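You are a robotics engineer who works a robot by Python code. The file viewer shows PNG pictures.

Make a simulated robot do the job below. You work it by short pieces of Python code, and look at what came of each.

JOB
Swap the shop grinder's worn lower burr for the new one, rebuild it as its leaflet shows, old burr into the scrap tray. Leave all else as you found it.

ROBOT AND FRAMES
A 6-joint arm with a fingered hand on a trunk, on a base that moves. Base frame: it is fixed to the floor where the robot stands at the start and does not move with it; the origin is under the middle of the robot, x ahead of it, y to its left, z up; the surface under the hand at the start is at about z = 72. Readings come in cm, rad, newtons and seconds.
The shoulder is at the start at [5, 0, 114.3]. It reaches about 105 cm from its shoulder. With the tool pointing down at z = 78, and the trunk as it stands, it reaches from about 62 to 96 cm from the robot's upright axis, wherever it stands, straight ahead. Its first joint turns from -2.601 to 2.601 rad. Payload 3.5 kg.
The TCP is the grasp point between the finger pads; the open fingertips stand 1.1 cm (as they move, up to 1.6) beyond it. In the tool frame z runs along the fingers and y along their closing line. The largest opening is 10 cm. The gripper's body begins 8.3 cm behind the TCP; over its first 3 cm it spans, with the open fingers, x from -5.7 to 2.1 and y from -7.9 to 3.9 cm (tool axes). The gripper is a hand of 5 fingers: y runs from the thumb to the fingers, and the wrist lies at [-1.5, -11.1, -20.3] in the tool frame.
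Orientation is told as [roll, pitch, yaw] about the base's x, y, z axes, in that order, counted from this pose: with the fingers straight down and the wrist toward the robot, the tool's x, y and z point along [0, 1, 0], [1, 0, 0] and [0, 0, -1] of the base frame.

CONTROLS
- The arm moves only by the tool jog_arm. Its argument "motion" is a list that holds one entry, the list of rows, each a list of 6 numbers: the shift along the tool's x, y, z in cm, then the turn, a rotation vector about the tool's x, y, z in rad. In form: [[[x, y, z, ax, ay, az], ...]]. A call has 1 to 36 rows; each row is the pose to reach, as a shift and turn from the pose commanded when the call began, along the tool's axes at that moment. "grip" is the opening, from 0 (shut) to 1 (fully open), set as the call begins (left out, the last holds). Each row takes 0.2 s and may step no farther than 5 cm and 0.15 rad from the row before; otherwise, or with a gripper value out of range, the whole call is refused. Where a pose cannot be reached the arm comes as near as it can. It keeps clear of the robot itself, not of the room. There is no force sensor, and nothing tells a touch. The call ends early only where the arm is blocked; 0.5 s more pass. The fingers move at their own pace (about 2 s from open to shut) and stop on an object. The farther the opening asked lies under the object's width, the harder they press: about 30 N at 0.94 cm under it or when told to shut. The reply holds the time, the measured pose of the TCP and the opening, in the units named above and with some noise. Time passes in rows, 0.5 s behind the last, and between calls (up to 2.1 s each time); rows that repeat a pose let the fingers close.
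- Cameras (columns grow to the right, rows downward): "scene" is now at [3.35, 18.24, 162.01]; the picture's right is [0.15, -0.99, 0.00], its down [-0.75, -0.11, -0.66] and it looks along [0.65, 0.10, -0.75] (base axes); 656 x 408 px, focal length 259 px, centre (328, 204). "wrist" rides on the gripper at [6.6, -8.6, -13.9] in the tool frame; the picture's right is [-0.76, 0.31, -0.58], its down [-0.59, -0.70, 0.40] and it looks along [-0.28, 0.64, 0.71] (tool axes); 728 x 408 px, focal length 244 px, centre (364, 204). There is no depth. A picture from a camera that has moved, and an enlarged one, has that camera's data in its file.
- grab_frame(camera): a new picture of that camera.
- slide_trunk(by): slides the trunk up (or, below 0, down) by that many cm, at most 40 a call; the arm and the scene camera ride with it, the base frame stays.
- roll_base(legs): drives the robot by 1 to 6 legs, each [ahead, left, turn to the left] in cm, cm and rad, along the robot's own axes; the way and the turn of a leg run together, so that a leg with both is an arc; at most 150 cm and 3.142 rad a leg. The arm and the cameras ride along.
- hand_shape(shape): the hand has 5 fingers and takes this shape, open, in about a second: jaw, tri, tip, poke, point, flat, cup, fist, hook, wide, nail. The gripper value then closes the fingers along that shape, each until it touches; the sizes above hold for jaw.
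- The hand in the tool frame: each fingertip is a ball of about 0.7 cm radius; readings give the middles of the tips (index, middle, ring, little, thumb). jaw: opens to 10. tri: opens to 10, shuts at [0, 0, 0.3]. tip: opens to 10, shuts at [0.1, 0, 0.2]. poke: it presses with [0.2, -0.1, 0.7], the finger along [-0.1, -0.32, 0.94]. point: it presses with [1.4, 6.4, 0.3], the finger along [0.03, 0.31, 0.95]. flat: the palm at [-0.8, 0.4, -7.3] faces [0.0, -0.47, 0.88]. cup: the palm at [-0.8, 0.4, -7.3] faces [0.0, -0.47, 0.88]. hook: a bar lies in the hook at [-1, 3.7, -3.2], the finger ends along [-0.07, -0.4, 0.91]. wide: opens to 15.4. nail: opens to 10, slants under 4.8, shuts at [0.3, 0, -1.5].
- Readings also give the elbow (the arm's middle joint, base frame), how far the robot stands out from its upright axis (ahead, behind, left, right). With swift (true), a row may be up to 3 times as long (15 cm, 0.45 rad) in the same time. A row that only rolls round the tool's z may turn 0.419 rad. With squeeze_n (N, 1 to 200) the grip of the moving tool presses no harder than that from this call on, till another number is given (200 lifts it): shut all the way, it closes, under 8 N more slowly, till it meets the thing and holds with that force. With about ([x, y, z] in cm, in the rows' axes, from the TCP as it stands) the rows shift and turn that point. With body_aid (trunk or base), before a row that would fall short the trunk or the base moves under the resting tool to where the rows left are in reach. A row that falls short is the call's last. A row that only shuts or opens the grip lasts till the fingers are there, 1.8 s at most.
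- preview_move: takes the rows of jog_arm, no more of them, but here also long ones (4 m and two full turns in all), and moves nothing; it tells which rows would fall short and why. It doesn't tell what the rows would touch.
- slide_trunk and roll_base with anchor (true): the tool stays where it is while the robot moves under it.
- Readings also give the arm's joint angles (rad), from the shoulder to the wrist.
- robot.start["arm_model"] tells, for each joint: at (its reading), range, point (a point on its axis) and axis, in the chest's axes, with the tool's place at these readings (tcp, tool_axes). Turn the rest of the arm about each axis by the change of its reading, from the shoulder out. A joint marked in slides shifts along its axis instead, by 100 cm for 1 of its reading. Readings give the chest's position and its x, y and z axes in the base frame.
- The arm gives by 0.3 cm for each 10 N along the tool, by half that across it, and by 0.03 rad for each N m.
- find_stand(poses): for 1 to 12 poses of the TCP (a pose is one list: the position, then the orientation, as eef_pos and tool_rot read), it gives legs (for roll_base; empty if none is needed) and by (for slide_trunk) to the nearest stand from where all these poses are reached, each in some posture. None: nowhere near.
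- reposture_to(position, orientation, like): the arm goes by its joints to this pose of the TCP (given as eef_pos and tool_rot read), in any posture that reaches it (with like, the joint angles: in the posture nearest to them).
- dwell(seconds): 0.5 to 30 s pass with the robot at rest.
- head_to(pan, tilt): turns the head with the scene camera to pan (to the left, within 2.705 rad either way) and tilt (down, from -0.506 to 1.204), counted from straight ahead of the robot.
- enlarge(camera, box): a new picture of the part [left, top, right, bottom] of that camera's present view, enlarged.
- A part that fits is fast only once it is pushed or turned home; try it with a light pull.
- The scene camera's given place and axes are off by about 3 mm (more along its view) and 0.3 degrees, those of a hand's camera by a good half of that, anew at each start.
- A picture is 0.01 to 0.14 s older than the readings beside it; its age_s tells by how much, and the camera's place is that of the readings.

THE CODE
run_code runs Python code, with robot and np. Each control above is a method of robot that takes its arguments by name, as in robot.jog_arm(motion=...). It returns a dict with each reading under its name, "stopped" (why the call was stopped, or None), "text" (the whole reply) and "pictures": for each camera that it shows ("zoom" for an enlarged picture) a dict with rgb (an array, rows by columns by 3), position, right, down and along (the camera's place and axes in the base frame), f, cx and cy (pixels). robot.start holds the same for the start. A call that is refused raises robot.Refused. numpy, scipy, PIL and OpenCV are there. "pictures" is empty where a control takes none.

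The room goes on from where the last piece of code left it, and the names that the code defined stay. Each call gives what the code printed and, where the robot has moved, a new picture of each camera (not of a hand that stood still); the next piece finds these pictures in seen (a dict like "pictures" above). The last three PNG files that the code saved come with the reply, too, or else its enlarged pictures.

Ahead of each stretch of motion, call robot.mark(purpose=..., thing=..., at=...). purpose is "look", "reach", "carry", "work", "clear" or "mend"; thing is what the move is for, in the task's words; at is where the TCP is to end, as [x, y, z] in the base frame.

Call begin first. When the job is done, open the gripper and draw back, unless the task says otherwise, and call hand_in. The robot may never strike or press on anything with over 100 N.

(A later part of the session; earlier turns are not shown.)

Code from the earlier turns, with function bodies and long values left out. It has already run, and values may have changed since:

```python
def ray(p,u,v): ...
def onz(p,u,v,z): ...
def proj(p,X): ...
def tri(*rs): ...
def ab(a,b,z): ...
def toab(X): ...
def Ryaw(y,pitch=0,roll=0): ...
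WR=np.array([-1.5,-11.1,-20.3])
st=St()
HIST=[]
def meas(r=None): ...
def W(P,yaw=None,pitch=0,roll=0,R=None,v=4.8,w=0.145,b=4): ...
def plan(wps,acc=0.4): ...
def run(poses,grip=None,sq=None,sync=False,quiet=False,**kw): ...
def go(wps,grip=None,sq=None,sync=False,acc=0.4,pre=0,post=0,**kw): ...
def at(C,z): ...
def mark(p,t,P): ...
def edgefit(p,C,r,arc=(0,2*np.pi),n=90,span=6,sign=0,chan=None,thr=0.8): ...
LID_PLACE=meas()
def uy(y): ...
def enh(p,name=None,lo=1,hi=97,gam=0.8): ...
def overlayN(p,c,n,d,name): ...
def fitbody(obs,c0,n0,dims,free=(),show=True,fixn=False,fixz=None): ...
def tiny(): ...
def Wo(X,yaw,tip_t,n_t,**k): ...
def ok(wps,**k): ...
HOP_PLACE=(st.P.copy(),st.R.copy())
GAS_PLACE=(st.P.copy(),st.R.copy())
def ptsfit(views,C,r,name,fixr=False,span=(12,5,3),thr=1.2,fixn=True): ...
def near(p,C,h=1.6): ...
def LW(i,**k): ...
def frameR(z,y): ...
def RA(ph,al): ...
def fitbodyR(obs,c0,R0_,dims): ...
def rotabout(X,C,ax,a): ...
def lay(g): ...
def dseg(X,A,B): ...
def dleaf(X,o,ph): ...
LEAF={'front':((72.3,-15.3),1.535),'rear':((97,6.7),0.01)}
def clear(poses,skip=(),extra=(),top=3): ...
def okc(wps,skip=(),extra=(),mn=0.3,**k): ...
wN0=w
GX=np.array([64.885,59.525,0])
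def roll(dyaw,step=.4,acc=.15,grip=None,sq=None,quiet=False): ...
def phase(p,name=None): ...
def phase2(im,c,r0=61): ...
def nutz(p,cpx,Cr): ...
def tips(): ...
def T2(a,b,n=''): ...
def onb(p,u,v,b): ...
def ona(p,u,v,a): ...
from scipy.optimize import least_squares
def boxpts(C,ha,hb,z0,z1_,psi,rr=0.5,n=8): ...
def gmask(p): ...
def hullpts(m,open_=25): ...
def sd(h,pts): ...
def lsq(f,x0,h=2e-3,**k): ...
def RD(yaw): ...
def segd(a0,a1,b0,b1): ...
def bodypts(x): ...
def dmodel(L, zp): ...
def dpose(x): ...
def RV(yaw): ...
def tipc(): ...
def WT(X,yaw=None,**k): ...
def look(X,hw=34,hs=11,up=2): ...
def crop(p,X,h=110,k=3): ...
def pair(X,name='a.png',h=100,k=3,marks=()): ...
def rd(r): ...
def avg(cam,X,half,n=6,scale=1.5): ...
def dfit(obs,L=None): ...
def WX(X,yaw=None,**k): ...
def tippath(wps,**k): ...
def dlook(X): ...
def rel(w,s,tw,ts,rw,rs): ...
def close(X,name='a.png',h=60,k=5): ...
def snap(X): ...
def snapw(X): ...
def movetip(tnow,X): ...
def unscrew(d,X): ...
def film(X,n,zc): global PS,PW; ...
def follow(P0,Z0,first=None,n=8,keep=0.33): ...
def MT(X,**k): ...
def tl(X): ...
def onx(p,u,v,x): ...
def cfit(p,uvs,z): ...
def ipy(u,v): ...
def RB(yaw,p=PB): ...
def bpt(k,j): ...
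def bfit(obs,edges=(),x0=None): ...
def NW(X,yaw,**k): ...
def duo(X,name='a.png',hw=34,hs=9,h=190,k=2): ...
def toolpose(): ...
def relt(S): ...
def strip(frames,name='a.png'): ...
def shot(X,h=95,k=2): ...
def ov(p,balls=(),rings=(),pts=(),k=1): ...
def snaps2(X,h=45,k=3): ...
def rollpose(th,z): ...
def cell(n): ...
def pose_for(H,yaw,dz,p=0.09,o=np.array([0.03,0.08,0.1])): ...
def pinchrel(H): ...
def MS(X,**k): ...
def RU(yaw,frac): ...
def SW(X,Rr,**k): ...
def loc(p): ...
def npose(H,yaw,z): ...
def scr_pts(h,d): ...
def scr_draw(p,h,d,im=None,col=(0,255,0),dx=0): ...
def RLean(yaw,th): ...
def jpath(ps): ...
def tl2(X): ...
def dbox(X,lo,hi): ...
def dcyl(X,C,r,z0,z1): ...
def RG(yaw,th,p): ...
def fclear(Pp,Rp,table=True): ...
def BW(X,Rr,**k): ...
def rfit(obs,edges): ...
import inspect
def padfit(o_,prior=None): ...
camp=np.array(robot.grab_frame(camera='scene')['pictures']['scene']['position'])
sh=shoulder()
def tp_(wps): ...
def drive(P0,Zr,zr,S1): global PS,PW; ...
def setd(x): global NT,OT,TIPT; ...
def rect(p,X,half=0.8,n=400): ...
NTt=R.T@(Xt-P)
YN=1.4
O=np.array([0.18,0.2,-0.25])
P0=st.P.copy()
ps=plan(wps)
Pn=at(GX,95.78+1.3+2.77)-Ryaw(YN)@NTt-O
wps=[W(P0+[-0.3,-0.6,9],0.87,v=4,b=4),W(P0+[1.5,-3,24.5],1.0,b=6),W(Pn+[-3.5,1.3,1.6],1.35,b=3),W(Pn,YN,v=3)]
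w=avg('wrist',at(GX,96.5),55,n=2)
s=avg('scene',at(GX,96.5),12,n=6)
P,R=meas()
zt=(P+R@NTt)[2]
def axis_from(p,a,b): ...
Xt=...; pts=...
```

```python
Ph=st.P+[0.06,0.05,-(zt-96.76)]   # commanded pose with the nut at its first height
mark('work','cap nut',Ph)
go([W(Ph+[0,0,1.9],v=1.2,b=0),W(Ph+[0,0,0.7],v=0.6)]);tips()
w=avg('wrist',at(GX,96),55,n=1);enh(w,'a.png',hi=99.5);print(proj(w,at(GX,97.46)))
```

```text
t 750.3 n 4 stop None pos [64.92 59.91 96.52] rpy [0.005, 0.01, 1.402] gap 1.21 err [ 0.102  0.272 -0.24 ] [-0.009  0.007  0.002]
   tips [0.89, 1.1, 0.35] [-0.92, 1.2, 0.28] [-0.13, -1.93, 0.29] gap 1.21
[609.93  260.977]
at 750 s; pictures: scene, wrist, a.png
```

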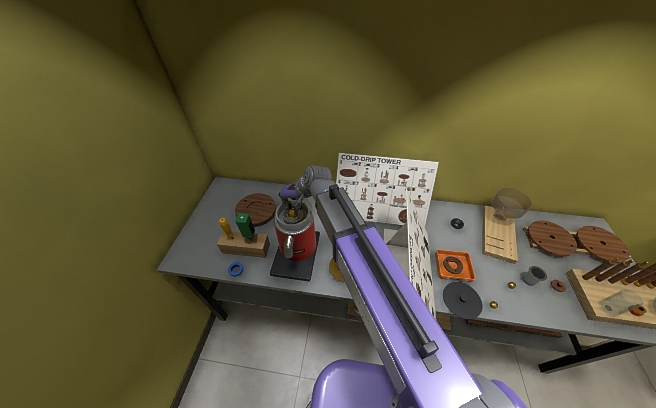

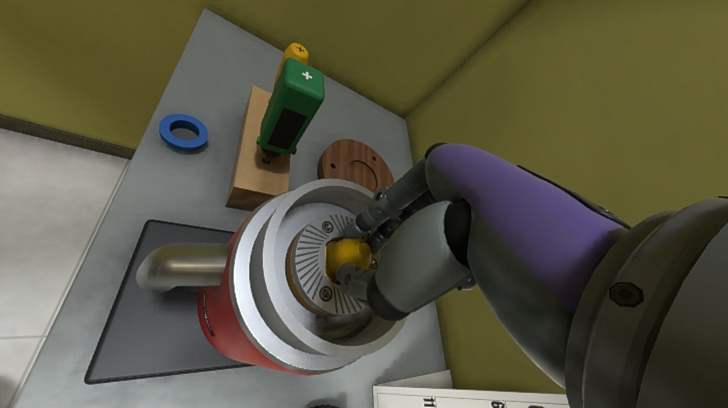

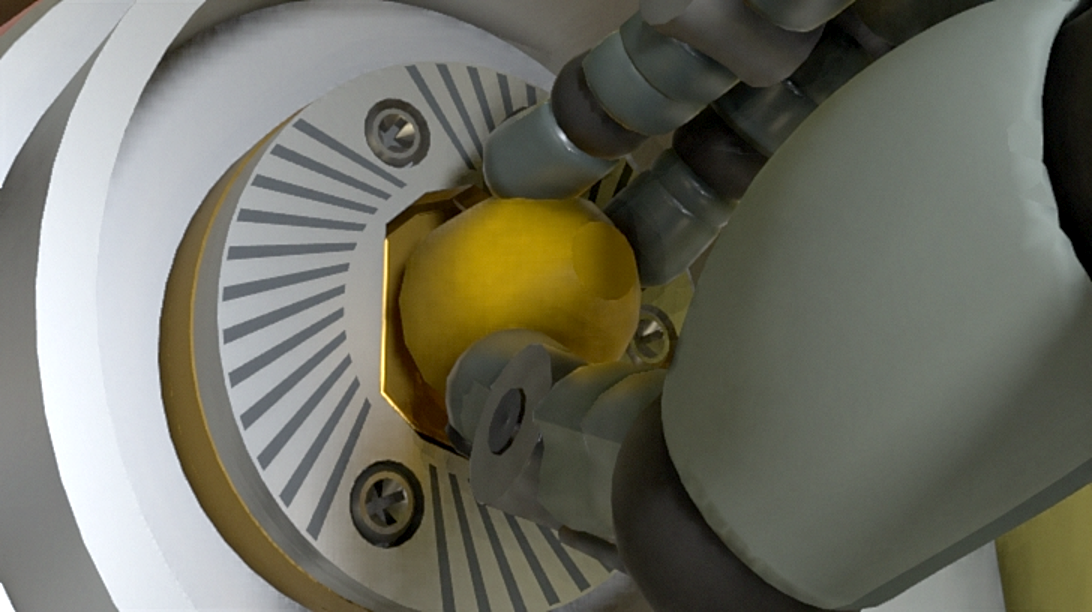

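```python
run([(Ph+[0,-0.05,z],st.R) for z in (0.3,-0.05,-0.4,-0.7,-0.8)]);tips()
w=avg('wrist',at(GX,96),55,n=2);enh(w,'a.png',hi=99.5);print(proj(w,at(GX,96.76)))
s=avg('scene',at(GX,95.8),12,n=6);enh(s,'b.png',hi=99.5);print(proj(s,at(GX,96.76)))
```

```text
t 751.8 n 5 stop None pos [64.8  59.77 96.02] rpy [0.002, 0.004, 1.403] gap 1.41 err [-0.018  0.182  0.76 ] [-0.004  0.003  0.003]
   tips [0.81, 1.06, 0.22] [-1.05, 1.09, 0.18] [-0.04, -1.9, 0.37] gap 1.41
[579.961 273.55 ]
[477.983 282.717]
at 752 s; pictures: scene, wrist, a.png, b.png
```

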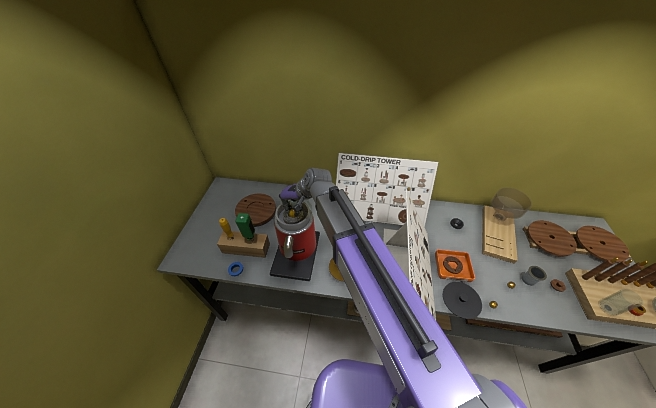

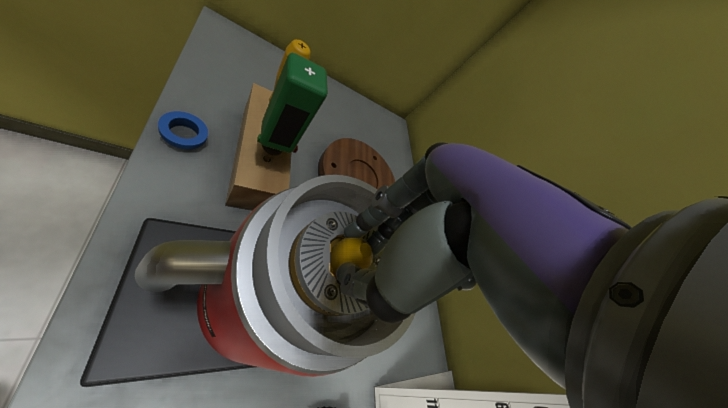

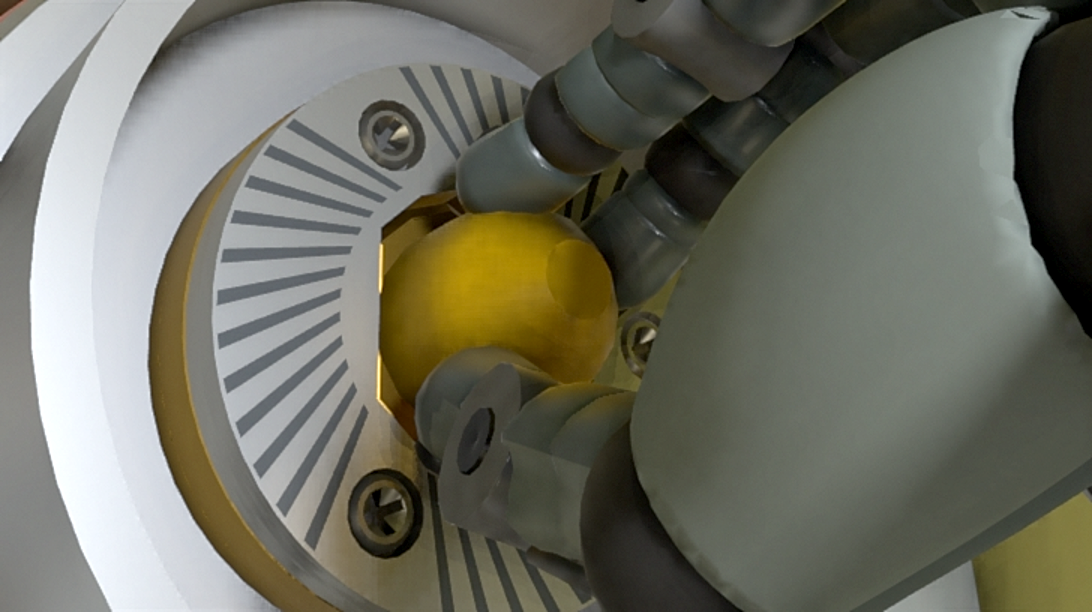

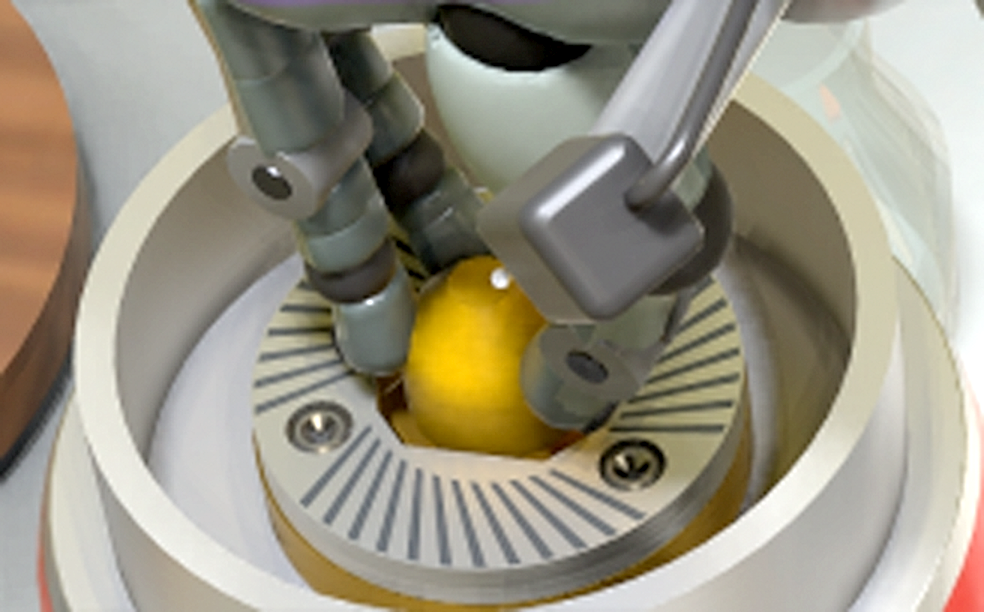

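```python
C,L=axis_from(w,(392,135),(385,513));print(C,L)
# scale by the screws' known distance
for zb in (94.5,94.56,94.62):
    A=onz(w,392,135,zb);B=onz(w,385,513,zb);m=(A+B)/2;t=(B-A)/np.linalg.norm(B-A);n=np.array([-t[1],t[0],0]);n*=np.sign(n@(at(GX,zb)-m));Cc=m+1.4*n
    Tt,e=tri(ray(w,578,279),(Cc,np.array([0,0,1.])));print(zb,round(np.linalg.norm(B-A),3),'nut top over burr',round(Tt[2]-zb,3),np.round(e,3))
nutz(wN0,(226,235),[64.803,59.461,96.76]) if False else None
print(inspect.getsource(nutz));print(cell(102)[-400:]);tiny()
```

```text
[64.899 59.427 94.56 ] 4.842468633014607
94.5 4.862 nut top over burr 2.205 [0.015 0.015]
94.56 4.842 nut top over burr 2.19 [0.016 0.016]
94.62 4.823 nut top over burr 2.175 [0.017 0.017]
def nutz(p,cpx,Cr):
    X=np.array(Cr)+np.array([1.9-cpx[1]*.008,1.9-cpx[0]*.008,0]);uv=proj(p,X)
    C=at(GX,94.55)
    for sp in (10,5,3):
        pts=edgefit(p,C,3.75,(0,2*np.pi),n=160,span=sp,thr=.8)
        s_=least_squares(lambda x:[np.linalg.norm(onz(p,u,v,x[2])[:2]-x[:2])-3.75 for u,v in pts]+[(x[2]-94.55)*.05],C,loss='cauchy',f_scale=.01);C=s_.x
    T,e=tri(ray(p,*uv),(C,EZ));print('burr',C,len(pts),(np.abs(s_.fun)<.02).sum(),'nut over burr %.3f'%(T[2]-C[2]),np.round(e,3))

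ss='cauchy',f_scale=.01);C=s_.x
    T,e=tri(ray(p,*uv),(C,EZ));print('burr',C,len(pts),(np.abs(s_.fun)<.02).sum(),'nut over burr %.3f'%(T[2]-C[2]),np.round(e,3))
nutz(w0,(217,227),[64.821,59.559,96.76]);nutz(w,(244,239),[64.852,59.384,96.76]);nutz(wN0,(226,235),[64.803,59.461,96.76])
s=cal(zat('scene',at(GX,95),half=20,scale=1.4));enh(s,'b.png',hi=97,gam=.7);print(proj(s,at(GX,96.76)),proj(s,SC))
at 752 s; pictures: t.png
```

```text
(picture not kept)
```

```python
run([(Ph+[0,-0.05,z],st.R) for z in (-0.2,0.15,0.28)]);tips()
w=avg('wrist',at(GX,96),55,n=2);enh(w,'a.png',hi=99.5)
```

```text
t 752.7 n 3 stop None pos [64.91 59.73 96.04] rpy [0.003, 0.006, 1.403] gap 1.39 err [ 0.092  0.142 -0.3  ] [-0.005  0.004  0.003]
   tips [0.81, 1.06, 0.22] [-1.05, 1.09, 0.18] [0.06, -1.88, 0.22] gap 1.39
at 753 s; pictures: scene, wrist, a.png
```

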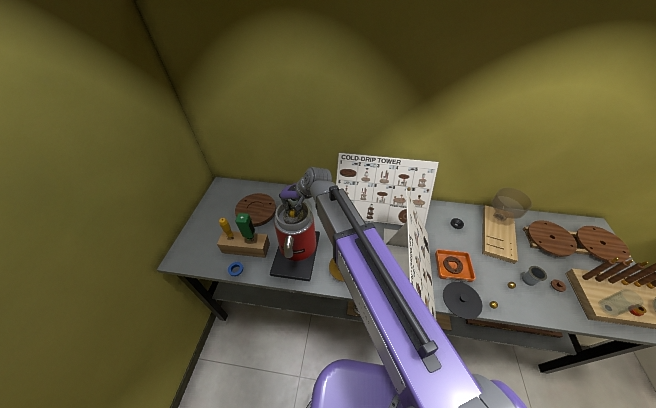

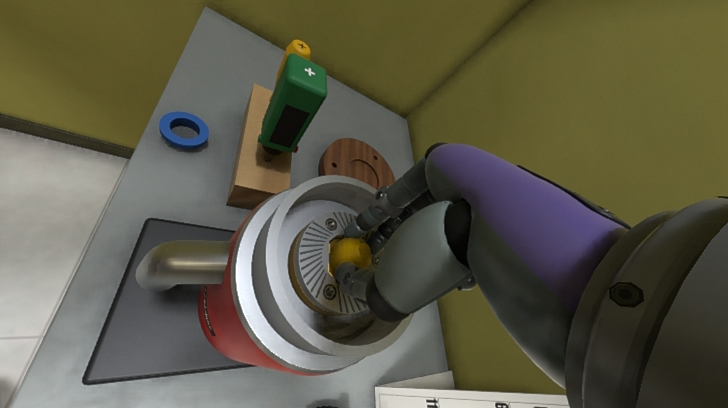

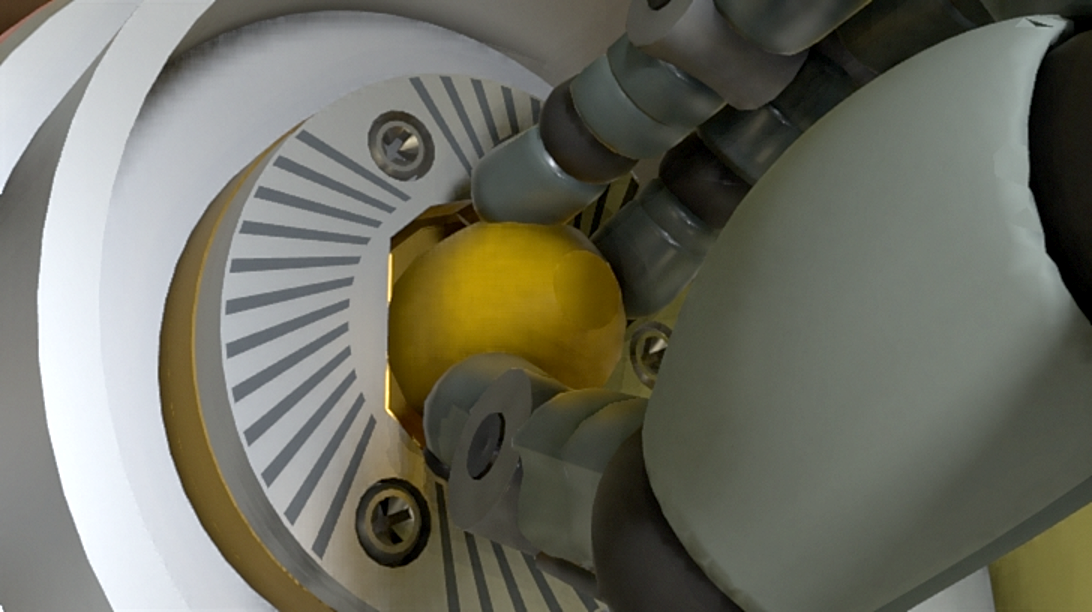

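```python
i0=[i for i,h in enumerate(HIST) if abs(h[0][0]-GX[0])<0.6 and abs(h[0][1]-GX[1])<0.6 and 95<h[0][2]<98 and h[5]<260]
for i in i0: h=HIST[i];print(i,h[5],np.round(h[0],2),np.round(h[2]-h[0],2),h[4])
for h in HIST[-5:]: print(h[5],np.round(h[0],2),np.round(h[2]-h[0],2),h[4])
tiny()
```

```text
72 205.5 [64.92 59.48 95.71] [-0.    0.16  0.03] 4.92
73 206.5 [64.92 59.48 95.71] [-0.12  0.27 -0.08] 2.92
74 213.3 [64.92 59.48 95.71] [ 0.03  0.03 -0.11] 4.51
75 214.2 [64.92 59.48 95.71] [-0.    0.   -0.07] 3.71
76 220.0 [64.92 59.48 95.71] [ 0.12 -0.01 -0.01] 5.14
77 221.7 [64.84 59.53 95.71] [-0.08 -0.06 -0.  ] 2.38
78 223.0 [64.84 59.53 96.41] [-0.    0.03 -0.22] 2.22
79 224.1 [64.84 59.53 97.21] [-0.08  0.1  -0.05] 2.22
746.3 [47.59 69.07 74.18] [ 0.05  0.11 -0.19] 1.31
749.3 [64.76 59.59 99.17] [ 0.11  0.18 -0.23] 1.22
750.3 [64.82 59.64 96.76] [ 0.1   0.27 -0.24] 1.21
751.8 [64.82 59.59 95.26] [-0.02  0.18  0.76] 1.41
752.7 [64.82 59.59 96.34] [ 0.09  0.14 -0.3 ] 1.39
at 753 s; pictures: t.png
```

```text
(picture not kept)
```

```python
run([(Ph+[0,-0.05,0.37],st.R)]);tips()
w=avg('wrist',at(GX,96),55,n=2);enh(w,'a.png',hi=99.5)
```

```text
t 753.3 n 1 stop None pos [64.93 59.73 96.09] rpy [0.003, 0.007, 1.403] gap 1.39 err [ 0.112  0.142 -0.34 ] [-0.006  0.004  0.003]
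   tips [0.81, 1.06, 0.22] [-1.05, 1.09, 0.18] [0.02, -1.87, 0.15] gap 1.39
at 753 s; pictures: scene, wrist, a.png
```

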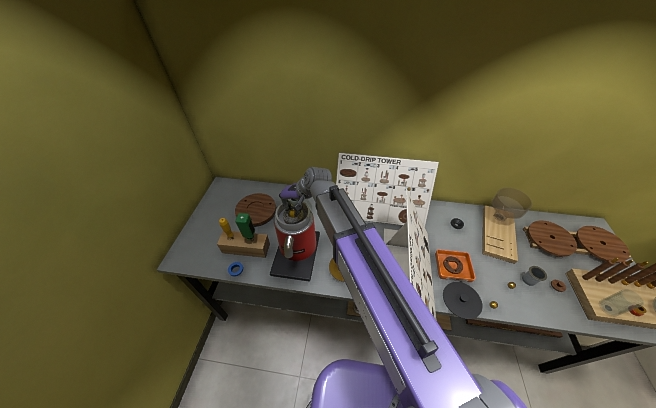

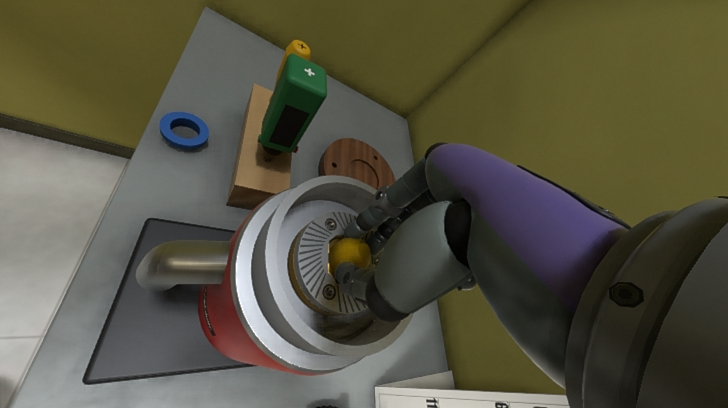

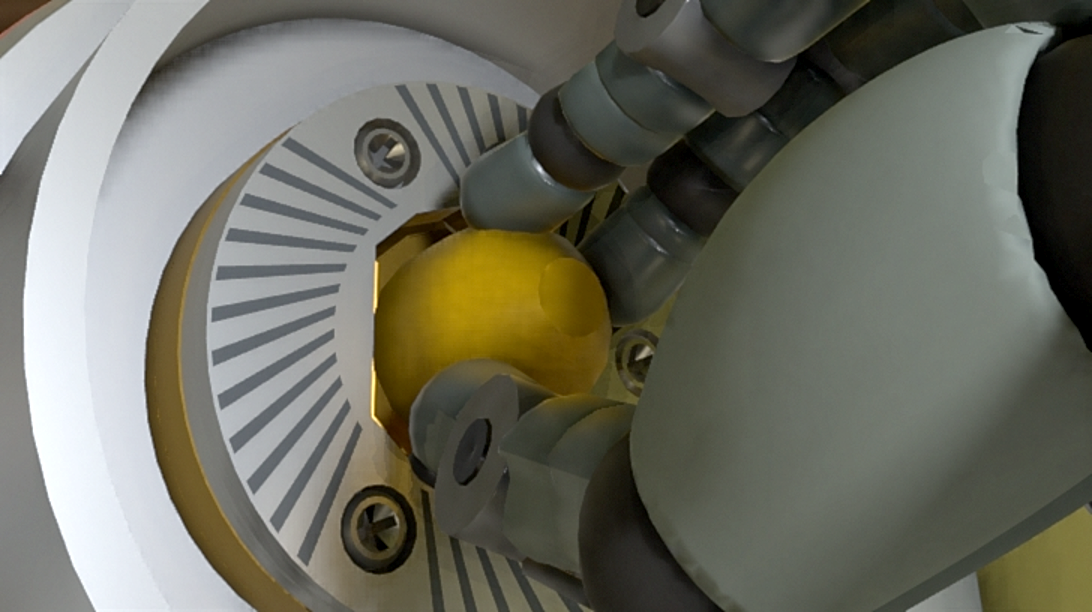

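```python
A=onz(w,388,153,94.54);B=onz(w,379,529,94.54);m=(A+B)/2;t=(B-A)/np.linalg.norm(B-A);n=np.array([-t[1],t[0],0]);n*=np.sign(n@(at(GX,94.54)-m));Cc=m+1.4*n
print('nut top over burr',tri(ray(w,571,296),(Cc,np.array([0,0,1.])))[0][2]-94.54)
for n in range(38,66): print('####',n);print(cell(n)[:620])
```

```text
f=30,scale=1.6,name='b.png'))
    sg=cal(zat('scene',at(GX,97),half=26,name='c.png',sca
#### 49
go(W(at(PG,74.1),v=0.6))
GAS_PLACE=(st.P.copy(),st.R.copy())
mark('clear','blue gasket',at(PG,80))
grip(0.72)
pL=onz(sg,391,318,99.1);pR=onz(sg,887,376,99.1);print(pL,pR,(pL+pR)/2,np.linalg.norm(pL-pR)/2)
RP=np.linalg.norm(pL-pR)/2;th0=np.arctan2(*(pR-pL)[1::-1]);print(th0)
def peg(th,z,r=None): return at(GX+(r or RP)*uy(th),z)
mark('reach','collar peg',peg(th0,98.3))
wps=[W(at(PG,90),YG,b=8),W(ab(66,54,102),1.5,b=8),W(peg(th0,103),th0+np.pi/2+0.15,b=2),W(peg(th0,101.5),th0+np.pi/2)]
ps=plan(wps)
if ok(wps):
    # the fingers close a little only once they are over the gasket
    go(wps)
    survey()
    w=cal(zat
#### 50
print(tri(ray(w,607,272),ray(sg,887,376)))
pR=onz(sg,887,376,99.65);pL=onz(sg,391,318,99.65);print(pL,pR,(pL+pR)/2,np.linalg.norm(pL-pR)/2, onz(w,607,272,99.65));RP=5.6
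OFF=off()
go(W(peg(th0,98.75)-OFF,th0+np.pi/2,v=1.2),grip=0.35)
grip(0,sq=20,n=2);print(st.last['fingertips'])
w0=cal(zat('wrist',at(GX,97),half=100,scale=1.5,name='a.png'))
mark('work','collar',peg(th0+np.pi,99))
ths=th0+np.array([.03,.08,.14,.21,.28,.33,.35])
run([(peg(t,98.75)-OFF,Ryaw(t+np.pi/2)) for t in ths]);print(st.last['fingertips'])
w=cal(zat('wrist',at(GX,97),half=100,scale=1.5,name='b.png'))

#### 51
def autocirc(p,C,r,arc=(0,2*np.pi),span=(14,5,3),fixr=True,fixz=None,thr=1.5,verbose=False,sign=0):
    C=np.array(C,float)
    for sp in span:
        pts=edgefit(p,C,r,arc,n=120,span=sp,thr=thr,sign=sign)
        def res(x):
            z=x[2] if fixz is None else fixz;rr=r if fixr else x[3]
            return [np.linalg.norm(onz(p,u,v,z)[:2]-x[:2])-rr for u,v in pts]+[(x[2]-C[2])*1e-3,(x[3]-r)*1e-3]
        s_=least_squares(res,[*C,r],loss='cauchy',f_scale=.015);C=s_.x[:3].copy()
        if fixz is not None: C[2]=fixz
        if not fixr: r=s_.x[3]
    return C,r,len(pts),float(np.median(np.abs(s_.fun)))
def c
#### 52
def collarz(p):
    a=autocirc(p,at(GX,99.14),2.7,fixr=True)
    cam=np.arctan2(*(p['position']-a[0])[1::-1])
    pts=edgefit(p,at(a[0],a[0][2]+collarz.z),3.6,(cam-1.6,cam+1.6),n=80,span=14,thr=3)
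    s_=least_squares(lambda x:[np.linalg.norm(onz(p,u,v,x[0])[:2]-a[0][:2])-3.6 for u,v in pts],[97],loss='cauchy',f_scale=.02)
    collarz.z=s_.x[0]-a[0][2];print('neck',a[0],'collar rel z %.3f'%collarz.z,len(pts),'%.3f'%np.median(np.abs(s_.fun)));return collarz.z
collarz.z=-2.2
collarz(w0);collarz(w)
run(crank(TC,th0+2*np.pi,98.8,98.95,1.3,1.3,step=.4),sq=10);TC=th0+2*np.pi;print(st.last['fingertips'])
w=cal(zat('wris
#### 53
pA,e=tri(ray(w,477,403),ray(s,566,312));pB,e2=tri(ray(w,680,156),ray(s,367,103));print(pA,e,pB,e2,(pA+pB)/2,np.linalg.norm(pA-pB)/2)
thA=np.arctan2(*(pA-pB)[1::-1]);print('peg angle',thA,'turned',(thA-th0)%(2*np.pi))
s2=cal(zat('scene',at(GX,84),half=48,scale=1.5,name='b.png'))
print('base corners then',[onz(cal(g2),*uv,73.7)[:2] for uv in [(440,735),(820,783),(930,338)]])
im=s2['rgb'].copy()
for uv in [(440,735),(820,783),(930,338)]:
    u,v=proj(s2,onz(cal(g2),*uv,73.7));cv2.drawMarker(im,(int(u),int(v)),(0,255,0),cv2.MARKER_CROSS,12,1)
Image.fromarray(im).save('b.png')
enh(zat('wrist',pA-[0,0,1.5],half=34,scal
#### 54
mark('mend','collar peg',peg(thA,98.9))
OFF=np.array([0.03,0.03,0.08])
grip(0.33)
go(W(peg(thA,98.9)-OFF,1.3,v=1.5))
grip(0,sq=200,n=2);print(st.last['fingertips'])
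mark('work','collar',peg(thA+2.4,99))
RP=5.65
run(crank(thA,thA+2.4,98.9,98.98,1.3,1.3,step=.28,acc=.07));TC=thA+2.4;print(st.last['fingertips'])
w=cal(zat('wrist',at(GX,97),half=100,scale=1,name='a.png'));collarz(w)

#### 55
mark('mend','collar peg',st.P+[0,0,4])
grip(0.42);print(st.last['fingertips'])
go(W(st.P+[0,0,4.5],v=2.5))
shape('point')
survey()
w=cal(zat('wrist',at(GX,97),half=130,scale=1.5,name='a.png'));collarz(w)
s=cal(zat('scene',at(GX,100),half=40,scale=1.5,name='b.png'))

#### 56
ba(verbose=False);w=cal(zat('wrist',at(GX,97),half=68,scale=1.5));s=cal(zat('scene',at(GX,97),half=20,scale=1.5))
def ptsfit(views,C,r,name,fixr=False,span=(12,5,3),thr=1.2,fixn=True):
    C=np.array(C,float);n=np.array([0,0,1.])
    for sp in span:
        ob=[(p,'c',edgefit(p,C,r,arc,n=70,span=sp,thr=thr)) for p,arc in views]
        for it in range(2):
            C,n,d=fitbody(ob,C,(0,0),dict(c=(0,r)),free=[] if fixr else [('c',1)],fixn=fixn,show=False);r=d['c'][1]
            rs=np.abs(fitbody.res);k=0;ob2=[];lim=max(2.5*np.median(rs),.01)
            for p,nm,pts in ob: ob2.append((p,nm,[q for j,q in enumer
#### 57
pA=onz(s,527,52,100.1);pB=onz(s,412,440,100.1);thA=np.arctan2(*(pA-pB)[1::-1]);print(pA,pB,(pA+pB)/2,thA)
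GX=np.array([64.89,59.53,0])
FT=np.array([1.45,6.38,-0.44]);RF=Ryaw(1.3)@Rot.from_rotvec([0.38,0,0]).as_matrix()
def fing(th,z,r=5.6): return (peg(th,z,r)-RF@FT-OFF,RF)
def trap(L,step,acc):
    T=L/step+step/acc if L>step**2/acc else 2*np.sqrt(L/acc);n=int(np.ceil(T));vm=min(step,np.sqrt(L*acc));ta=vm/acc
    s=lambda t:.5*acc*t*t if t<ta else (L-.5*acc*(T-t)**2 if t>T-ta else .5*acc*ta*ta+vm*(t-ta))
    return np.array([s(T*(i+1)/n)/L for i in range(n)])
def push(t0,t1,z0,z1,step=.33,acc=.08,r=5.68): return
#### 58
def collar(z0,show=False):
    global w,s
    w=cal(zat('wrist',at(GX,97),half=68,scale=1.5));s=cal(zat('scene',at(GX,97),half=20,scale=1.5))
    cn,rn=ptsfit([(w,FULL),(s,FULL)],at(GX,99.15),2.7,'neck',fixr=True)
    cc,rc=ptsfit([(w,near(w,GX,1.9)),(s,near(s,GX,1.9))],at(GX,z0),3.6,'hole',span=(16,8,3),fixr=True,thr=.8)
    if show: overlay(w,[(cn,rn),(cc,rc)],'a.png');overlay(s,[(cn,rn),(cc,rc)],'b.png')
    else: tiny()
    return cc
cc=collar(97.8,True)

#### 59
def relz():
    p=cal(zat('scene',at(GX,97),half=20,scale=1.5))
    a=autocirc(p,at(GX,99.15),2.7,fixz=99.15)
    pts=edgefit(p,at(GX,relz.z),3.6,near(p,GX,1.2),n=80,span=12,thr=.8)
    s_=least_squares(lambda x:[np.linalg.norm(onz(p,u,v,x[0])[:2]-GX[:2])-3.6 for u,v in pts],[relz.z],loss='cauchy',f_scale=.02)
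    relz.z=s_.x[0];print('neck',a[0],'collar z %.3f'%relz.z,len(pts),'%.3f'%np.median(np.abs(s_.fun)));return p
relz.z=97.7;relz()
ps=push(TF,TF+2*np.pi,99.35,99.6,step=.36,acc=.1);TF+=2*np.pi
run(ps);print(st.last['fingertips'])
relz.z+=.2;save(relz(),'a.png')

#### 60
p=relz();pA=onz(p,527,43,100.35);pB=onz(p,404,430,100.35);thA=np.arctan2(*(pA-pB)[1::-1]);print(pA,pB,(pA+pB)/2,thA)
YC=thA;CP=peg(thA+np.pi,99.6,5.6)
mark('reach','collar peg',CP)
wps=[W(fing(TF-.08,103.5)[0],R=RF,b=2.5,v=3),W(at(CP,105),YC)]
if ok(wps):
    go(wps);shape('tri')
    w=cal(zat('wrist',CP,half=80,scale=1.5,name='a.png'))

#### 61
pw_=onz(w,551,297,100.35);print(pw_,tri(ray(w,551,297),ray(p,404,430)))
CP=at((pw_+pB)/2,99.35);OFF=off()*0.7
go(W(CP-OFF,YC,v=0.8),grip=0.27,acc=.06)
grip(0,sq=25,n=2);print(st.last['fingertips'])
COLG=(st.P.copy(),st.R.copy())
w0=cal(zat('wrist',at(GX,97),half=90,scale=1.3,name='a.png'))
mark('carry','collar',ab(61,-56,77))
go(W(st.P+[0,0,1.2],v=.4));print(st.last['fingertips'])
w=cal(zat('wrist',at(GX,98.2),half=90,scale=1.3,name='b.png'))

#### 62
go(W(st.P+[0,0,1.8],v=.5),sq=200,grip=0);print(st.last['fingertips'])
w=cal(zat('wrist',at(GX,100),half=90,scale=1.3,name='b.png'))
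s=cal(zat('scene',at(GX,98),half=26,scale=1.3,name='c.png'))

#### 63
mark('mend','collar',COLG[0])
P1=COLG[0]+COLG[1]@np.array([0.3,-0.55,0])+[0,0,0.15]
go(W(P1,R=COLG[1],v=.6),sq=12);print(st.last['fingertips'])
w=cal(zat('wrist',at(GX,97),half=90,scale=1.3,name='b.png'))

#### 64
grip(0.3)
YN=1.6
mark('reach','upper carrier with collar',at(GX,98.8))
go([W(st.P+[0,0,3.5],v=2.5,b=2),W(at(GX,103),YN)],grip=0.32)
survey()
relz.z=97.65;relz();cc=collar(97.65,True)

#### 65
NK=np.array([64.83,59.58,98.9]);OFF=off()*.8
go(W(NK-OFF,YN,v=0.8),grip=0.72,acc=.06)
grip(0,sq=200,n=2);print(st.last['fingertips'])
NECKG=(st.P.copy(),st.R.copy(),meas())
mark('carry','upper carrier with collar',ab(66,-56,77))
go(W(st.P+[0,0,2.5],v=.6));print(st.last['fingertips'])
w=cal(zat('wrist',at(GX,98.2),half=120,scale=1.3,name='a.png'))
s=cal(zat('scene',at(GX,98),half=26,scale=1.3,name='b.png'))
at 753 s; pictures: none, as the robot has not moved
```

```python
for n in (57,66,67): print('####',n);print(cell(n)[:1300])
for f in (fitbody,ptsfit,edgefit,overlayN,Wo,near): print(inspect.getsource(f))
sC=avg('scene',ab(80,19,74),42,n=6,scale=1.7);enh(sC,'a.png',hi=99,gam=.8)
```

```text
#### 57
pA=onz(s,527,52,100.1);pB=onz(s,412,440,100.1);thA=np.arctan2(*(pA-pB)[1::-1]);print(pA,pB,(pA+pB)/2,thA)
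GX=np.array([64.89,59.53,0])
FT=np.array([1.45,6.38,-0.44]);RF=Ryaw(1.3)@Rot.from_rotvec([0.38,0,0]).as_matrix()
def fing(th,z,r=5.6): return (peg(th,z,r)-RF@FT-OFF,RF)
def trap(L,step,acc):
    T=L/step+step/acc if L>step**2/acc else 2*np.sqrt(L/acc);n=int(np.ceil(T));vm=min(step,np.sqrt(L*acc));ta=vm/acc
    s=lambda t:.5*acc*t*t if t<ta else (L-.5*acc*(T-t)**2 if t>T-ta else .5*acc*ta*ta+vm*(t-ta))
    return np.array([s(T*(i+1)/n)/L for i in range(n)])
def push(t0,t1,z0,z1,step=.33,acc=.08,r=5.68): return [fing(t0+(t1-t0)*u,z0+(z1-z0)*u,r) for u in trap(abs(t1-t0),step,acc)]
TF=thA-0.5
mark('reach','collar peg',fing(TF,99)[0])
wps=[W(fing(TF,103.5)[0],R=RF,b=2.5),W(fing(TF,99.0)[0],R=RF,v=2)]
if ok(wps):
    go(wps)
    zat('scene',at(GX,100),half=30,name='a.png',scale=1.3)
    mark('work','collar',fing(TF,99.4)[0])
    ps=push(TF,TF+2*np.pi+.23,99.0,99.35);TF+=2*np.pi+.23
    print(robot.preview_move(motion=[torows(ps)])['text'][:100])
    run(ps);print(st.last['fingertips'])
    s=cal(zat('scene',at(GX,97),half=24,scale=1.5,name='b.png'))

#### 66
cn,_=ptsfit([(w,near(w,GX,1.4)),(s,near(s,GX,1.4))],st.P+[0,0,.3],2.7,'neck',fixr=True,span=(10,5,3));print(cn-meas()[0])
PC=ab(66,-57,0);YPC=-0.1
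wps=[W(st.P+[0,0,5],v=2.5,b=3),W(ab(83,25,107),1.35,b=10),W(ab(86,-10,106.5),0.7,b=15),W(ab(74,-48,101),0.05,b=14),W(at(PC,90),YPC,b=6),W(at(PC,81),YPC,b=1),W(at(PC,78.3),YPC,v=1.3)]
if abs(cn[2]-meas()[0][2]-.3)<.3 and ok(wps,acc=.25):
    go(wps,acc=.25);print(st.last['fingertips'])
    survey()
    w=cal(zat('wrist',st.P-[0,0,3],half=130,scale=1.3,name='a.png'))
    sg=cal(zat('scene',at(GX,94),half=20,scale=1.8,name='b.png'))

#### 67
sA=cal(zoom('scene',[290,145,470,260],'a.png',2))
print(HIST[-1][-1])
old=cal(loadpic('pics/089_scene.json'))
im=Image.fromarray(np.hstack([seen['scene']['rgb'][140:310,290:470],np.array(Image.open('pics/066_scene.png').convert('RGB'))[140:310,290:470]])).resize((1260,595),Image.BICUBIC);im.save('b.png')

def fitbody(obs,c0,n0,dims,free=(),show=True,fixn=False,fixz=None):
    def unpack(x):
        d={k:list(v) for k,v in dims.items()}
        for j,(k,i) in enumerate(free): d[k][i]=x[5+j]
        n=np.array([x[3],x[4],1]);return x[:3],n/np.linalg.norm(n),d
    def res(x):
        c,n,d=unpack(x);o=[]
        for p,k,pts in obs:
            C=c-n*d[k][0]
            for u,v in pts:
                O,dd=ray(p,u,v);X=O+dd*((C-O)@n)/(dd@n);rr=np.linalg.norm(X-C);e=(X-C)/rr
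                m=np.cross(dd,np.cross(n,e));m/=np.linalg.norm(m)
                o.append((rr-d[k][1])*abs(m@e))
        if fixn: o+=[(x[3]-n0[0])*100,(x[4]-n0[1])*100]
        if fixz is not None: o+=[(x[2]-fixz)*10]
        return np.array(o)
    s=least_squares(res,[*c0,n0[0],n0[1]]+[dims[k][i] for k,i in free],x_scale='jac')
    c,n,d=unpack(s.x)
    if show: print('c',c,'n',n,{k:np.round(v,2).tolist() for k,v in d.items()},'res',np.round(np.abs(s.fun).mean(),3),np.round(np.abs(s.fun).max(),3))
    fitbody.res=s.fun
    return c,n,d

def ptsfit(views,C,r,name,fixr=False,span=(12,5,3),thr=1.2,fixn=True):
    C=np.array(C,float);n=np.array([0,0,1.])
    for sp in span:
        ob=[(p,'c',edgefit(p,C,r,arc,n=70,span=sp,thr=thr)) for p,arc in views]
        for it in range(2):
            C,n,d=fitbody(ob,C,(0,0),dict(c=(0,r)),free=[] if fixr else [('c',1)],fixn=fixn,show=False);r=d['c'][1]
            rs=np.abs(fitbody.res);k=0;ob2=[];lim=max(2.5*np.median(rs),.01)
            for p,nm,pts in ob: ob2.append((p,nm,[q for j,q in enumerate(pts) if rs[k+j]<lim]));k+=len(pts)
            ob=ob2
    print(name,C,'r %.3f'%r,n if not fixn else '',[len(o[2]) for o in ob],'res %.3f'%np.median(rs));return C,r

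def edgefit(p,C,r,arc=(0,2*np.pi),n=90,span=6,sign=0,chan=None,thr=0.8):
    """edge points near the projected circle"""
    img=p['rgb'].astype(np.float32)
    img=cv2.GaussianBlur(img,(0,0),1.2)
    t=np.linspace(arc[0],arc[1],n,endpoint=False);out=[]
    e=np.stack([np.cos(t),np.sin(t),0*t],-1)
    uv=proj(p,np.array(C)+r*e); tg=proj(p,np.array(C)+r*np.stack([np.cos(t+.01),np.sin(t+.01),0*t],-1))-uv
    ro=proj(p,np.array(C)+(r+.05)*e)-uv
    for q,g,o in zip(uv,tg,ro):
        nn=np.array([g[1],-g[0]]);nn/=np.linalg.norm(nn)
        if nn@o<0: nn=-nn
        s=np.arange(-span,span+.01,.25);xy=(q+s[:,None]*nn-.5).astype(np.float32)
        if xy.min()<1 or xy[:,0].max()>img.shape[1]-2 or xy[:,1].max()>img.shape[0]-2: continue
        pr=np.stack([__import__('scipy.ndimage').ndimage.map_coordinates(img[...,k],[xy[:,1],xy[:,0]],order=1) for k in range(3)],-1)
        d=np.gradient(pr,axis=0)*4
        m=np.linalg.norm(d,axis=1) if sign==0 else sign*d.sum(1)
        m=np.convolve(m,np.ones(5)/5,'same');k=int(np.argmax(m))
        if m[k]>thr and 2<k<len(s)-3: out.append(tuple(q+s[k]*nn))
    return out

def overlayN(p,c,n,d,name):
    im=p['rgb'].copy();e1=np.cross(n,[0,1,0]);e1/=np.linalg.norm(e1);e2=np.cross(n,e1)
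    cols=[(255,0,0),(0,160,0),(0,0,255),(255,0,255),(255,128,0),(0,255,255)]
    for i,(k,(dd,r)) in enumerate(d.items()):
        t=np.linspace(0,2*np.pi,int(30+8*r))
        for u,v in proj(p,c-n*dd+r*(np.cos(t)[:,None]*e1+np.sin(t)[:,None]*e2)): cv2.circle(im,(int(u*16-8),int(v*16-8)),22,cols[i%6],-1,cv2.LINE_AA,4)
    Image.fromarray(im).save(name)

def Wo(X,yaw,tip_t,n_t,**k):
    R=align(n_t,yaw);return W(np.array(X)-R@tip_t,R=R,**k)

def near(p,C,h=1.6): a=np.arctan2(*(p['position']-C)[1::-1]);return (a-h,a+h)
at 753 s; pictures: a.png
```

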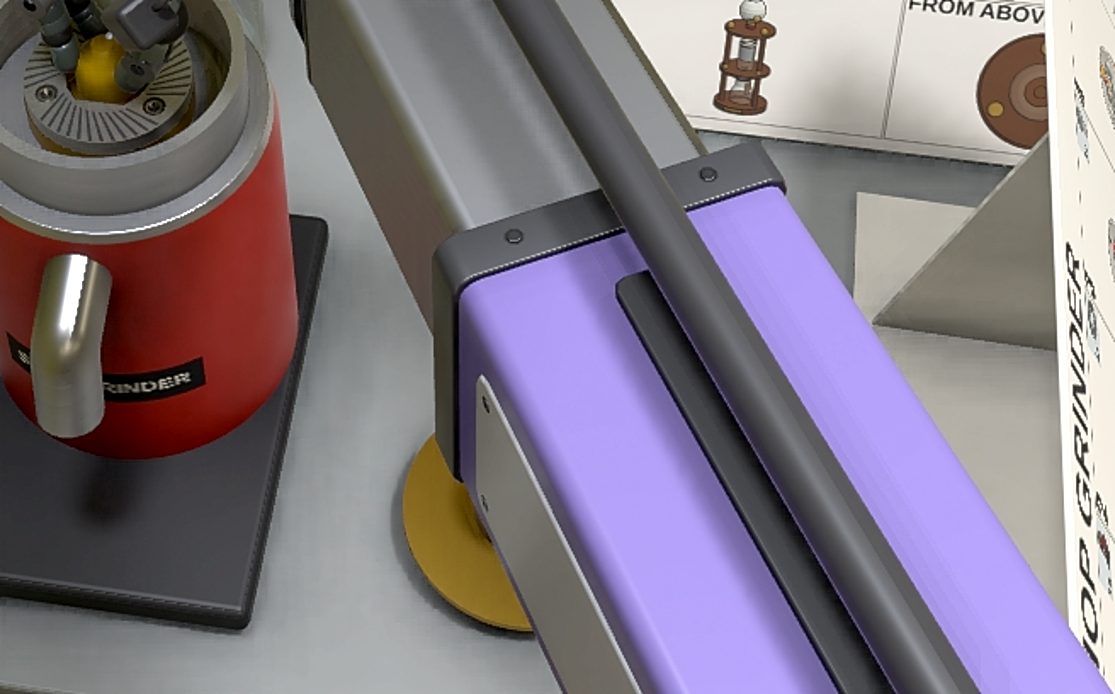

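```python
KC=ab(72,19,0);YK=0.8;O=np.array([0.12,0.15,-0.22])
P0=st.P.copy()
wps=[W(P0+[0,0,5.0],v=2.5,b=2.5),W(ab(74,25,100.5),1.05,b=6),W(at(KC,88),YK,b=4),W(at(KC,80.5),YK,v=3.5)]
ps=plan(wps);print(len(ps),[np.round(toab(p[0]),1) for p in ps]);clear(ps[2:],top=6);print(LEAF)
assert ok(wps)
mark('reach','upper carrier',at(KC,75.6))
run([(P0-[0,0,0.15],st.R)]*2,grip=0.45);tips()
go(wps,grip=0.78);tips()
w=avg('wrist',at(KC,76),110,n=1,scale=1.5);enh(w,'a.png',hi=99.5,gam=.8)
s=avg('scene',ab(76,19,75),30,n=4,scale=1.5);enh(s,'b.png',hi=99,gam=.8)
```

```text
12 [array([78.4, 40.1, 97.3]), array([78.4, 40.1, 99.7]), array([ 77.9,  38.4, 101.3]), array([ 76.7,  34.5, 101.1]), array([ 75.4,  30. , 100.8]), array([74.2, 25.8, 99.2]), array([73.3, 22.8, 95.8]), array([72.6, 20.7, 91.6]), array([72.1, 19.3, 87.6]), array([72. , 19. , 84.2]), array([72. , 19. , 81.4]), array([72. , 19. , 80.5])]
clear: [(('arm', 'leafF'), 3.9, 10), (('tips', 'body'), 6.4, 2), (('wrist', 'leafF'), 7.2, 10), (('tips', 'table'), 7.2, 10), (('tips', 'spout'), 9.9, 1), (('knuck', 'body'), 10.3, 7)]
{'front': ((72.3, -15.3), 1.535), 'rear': ((97, 6.7), 0.01)}
rows 12 L 43.8..59.4 bend 0.51..1.06 el -0.44..0.02
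would fall short: row 6, 7, 8, 9, 10, 11, 12 (row 6: joint 3 at its end (1 is at the shoulder); short by 1.2 cm and 0.035 rad; the last pose is in reach with the trunk moved by -45.0 cm; with body_aid the robot looks for a place from which the rows are in reac
Traceback (most recent call last):
  File "code451", line 5, in <module>
    assert ok(wps)
           ~~^^^^^
AssertionError
at 753 s; pictures: scene, wrist, t.png
```

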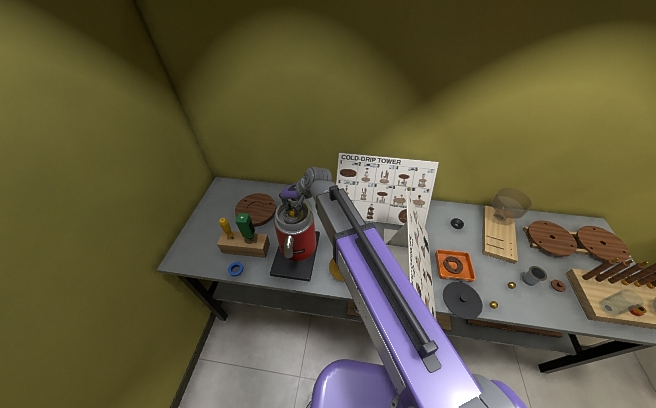

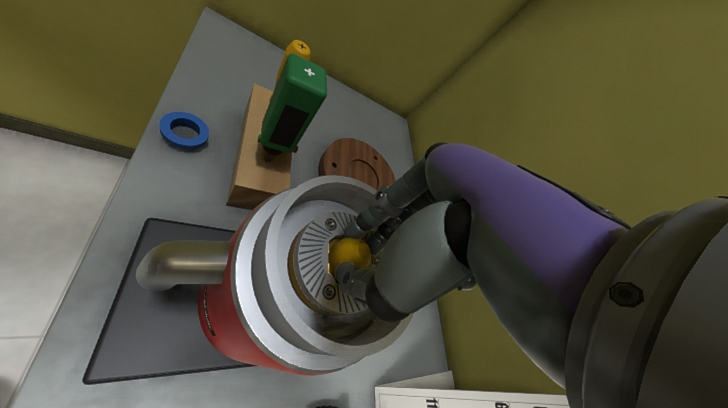

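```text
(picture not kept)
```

```python
for y in (-0.2,-0.4,-0.6,-0.9,-1.2,1.6,1.9):
    R=Ryaw(y);print(y,'L',[round(float(np.linalg.norm(at(KC,z)+R@WR-sh)),1) for z in (75.6,88,100)],'view carrier',segd(camp,at(KC,76),sh,at(KC,79)+R@WR),'view grinder',segd(camp,at(GX,96),sh,at(GX,100)+R@WR), [segd(camp,at(GX,95.9)+6.2*uy(a),sh,at(GX,100)+R@WR)[0] for a in (2.2,-2.5,-0.9)])
print('HOP',HOP_PLACE,'LID',LID_PLACE,'GAS',GAS_PLACE);tiny()
```

```text
-0.2 L [50.7, 45.9, 44.3] view carrier (1.4, np.float64(0.87)) view grinder (1.7, np.float64(0.77)) [1.9, 0.4, 5.2]
-0.4 L [52.3, 47.7, 46.1] view carrier (2.2, np.float64(0.82)) view grinder (2.3, np.float64(0.75)) [1.3, 0.8, 5.7]
-0.6 L [54.2, 49.7, 48.2] view carrier (2.5, np.float64(0.78)) view grinder (2.5, np.float64(0.71)) [1.1, 1.0, 5.9]
-0.9 L [57.1, 53.0, 51.5] view carrier (2.4, np.float64(0.71)) view grinder (2.3, np.float64(0.69)) [1.3, 0.8, 5.7]
-1.2 L [60.1, 56.2, 54.8] view carrier (1.7, np.float64(0.66)) view grinder (1.5, np.float64(0.66)) [2.2, 0.2, 5.0]
1.6 L [54.1, 49.7, 48.2] view carrier (13.1, np.float64(0.78)) view grinder (11.8, np.float64(0.79)) [15.9, 12.3, 7.6]
1.9 L [57.1, 53.0, 51.5] view carrier (13.5, np.float64(0.7)) view grinder (12.9, np.float64(0.75)) [17.0, 13.3, 8.7]
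HOP (array([109.341, -19.342,  85.125]), array([[-0.243,  0.946,  0.213],
       [ 0.969,  0.246,  0.01 ],
       [-0.043,  0.209, -0.977]])) LID (array([69.3 , -7.37, 74.24]), array([[-0.964,  0.266, -0.001],
       [ 0.266,  0.964,  0.009],
       [ 0.003,  0.009, -1.   ]])) GAS (array([45.129, 76.834, 74.1  ]), array([[-0.964, -0.267,  0.   ],
       [-0.267,  0.964,  0.   ],
       [ 0.   ,  0.   , -1.   ]]))
at 753 s; pictures: t.png
```

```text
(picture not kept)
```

```python
YK=-0.65
P0=st.P.copy()
wps=[W(P0+[0,0,5.2],1.15,v=2.5,b=2.5),W(ab(78,27,100.5),0.2,b=6),W(at(KC+ab(1.5,0.5,0),89),-0.5,b=4),W(at(KC,80.5),YK,v=3.5)]
ps=plan(wps);print(len(ps),[np.round(toab(p[0]),1) for p in ps]);clear(ps[2:],top=6)
assert ok(wps)
mark('clear','cap nut',P0+[0,0,5])
run([(P0-[0,0,0.15],st.R)]*2,grip=0.45);tips()
mark('reach','upper carrier',at(KC,75.6))
go(wps,grip=0.78);tips()
w=avg('wrist',at(KC,76),110,n=1,scale=1.5);enh(w,'a.png',hi=99.5,gam=.8)
s=avg('scene',ab(82,19,75),30,n=4,scale=1.5);enh(s,'b.png',hi=99,gam=.8)
```

```text
18 [array([78.4, 40.1, 97. ]), array([78.4, 40.1, 98.7]), array([ 78.4,  40. , 101. ]), array([ 78.3,  38.4, 101.5]), array([ 78.3,  36.4, 101.3]), array([ 78.2,  34.4, 101.1]), array([ 78.2,  32.5, 101. ]), array([ 78.1,  30.5, 100.8]), array([ 78. ,  28.6, 100.5]), array([77.6, 26.8, 99.5]), array([76.9, 25.2, 97.7]), array([76. , 23.6, 95.3]), array([75.1, 22.1, 93. ]), array([74.2, 20.6, 90.7]), array([73.3, 19.5, 87.5]), array([72.6, 19.2, 84.1]), array([72.2, 19.1, 81.4]), array([72. , 19. , 80.5])]
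clear: [(('cam', 'body'), 2.1, 16), (('tips', 'body'), 6.3, 5), (('brk', 'body'), 6.9, 16), (('tips', 'table'), 7.2, 16), (('cam', 'spout'), 7.3, 16), (('wrist', 'body'), 8.8, 16)]
t 754.1 n 2 stop None pos [65.04 59.79 96.02] rpy [0.002, 0.007, 1.402] gap 2.4 err [ 0.222  0.202 -0.26 ] [-0.007  0.003  0.002]
   tips [0.8, 1.41, 0.24] [-1.1, 1.26, 0.28] [0.07, -2.28, 0.24] gap 2.4
t 758.3 n 18 stop None pos [64.48 37.66 80.36] rpy [0.0, -0.006, -0.653] gap 7.75 err [ 0.164  0.131 -0.14 ] [-0.004 -0.005 -0.003]
   tips [0.94, 4.62, 0.28] [-0.94, 4.65, 0.44] [0.02, -4.65, 0.34] gap 7.75
at 758 s; pictures: scene, wrist, a.png, b.png
```

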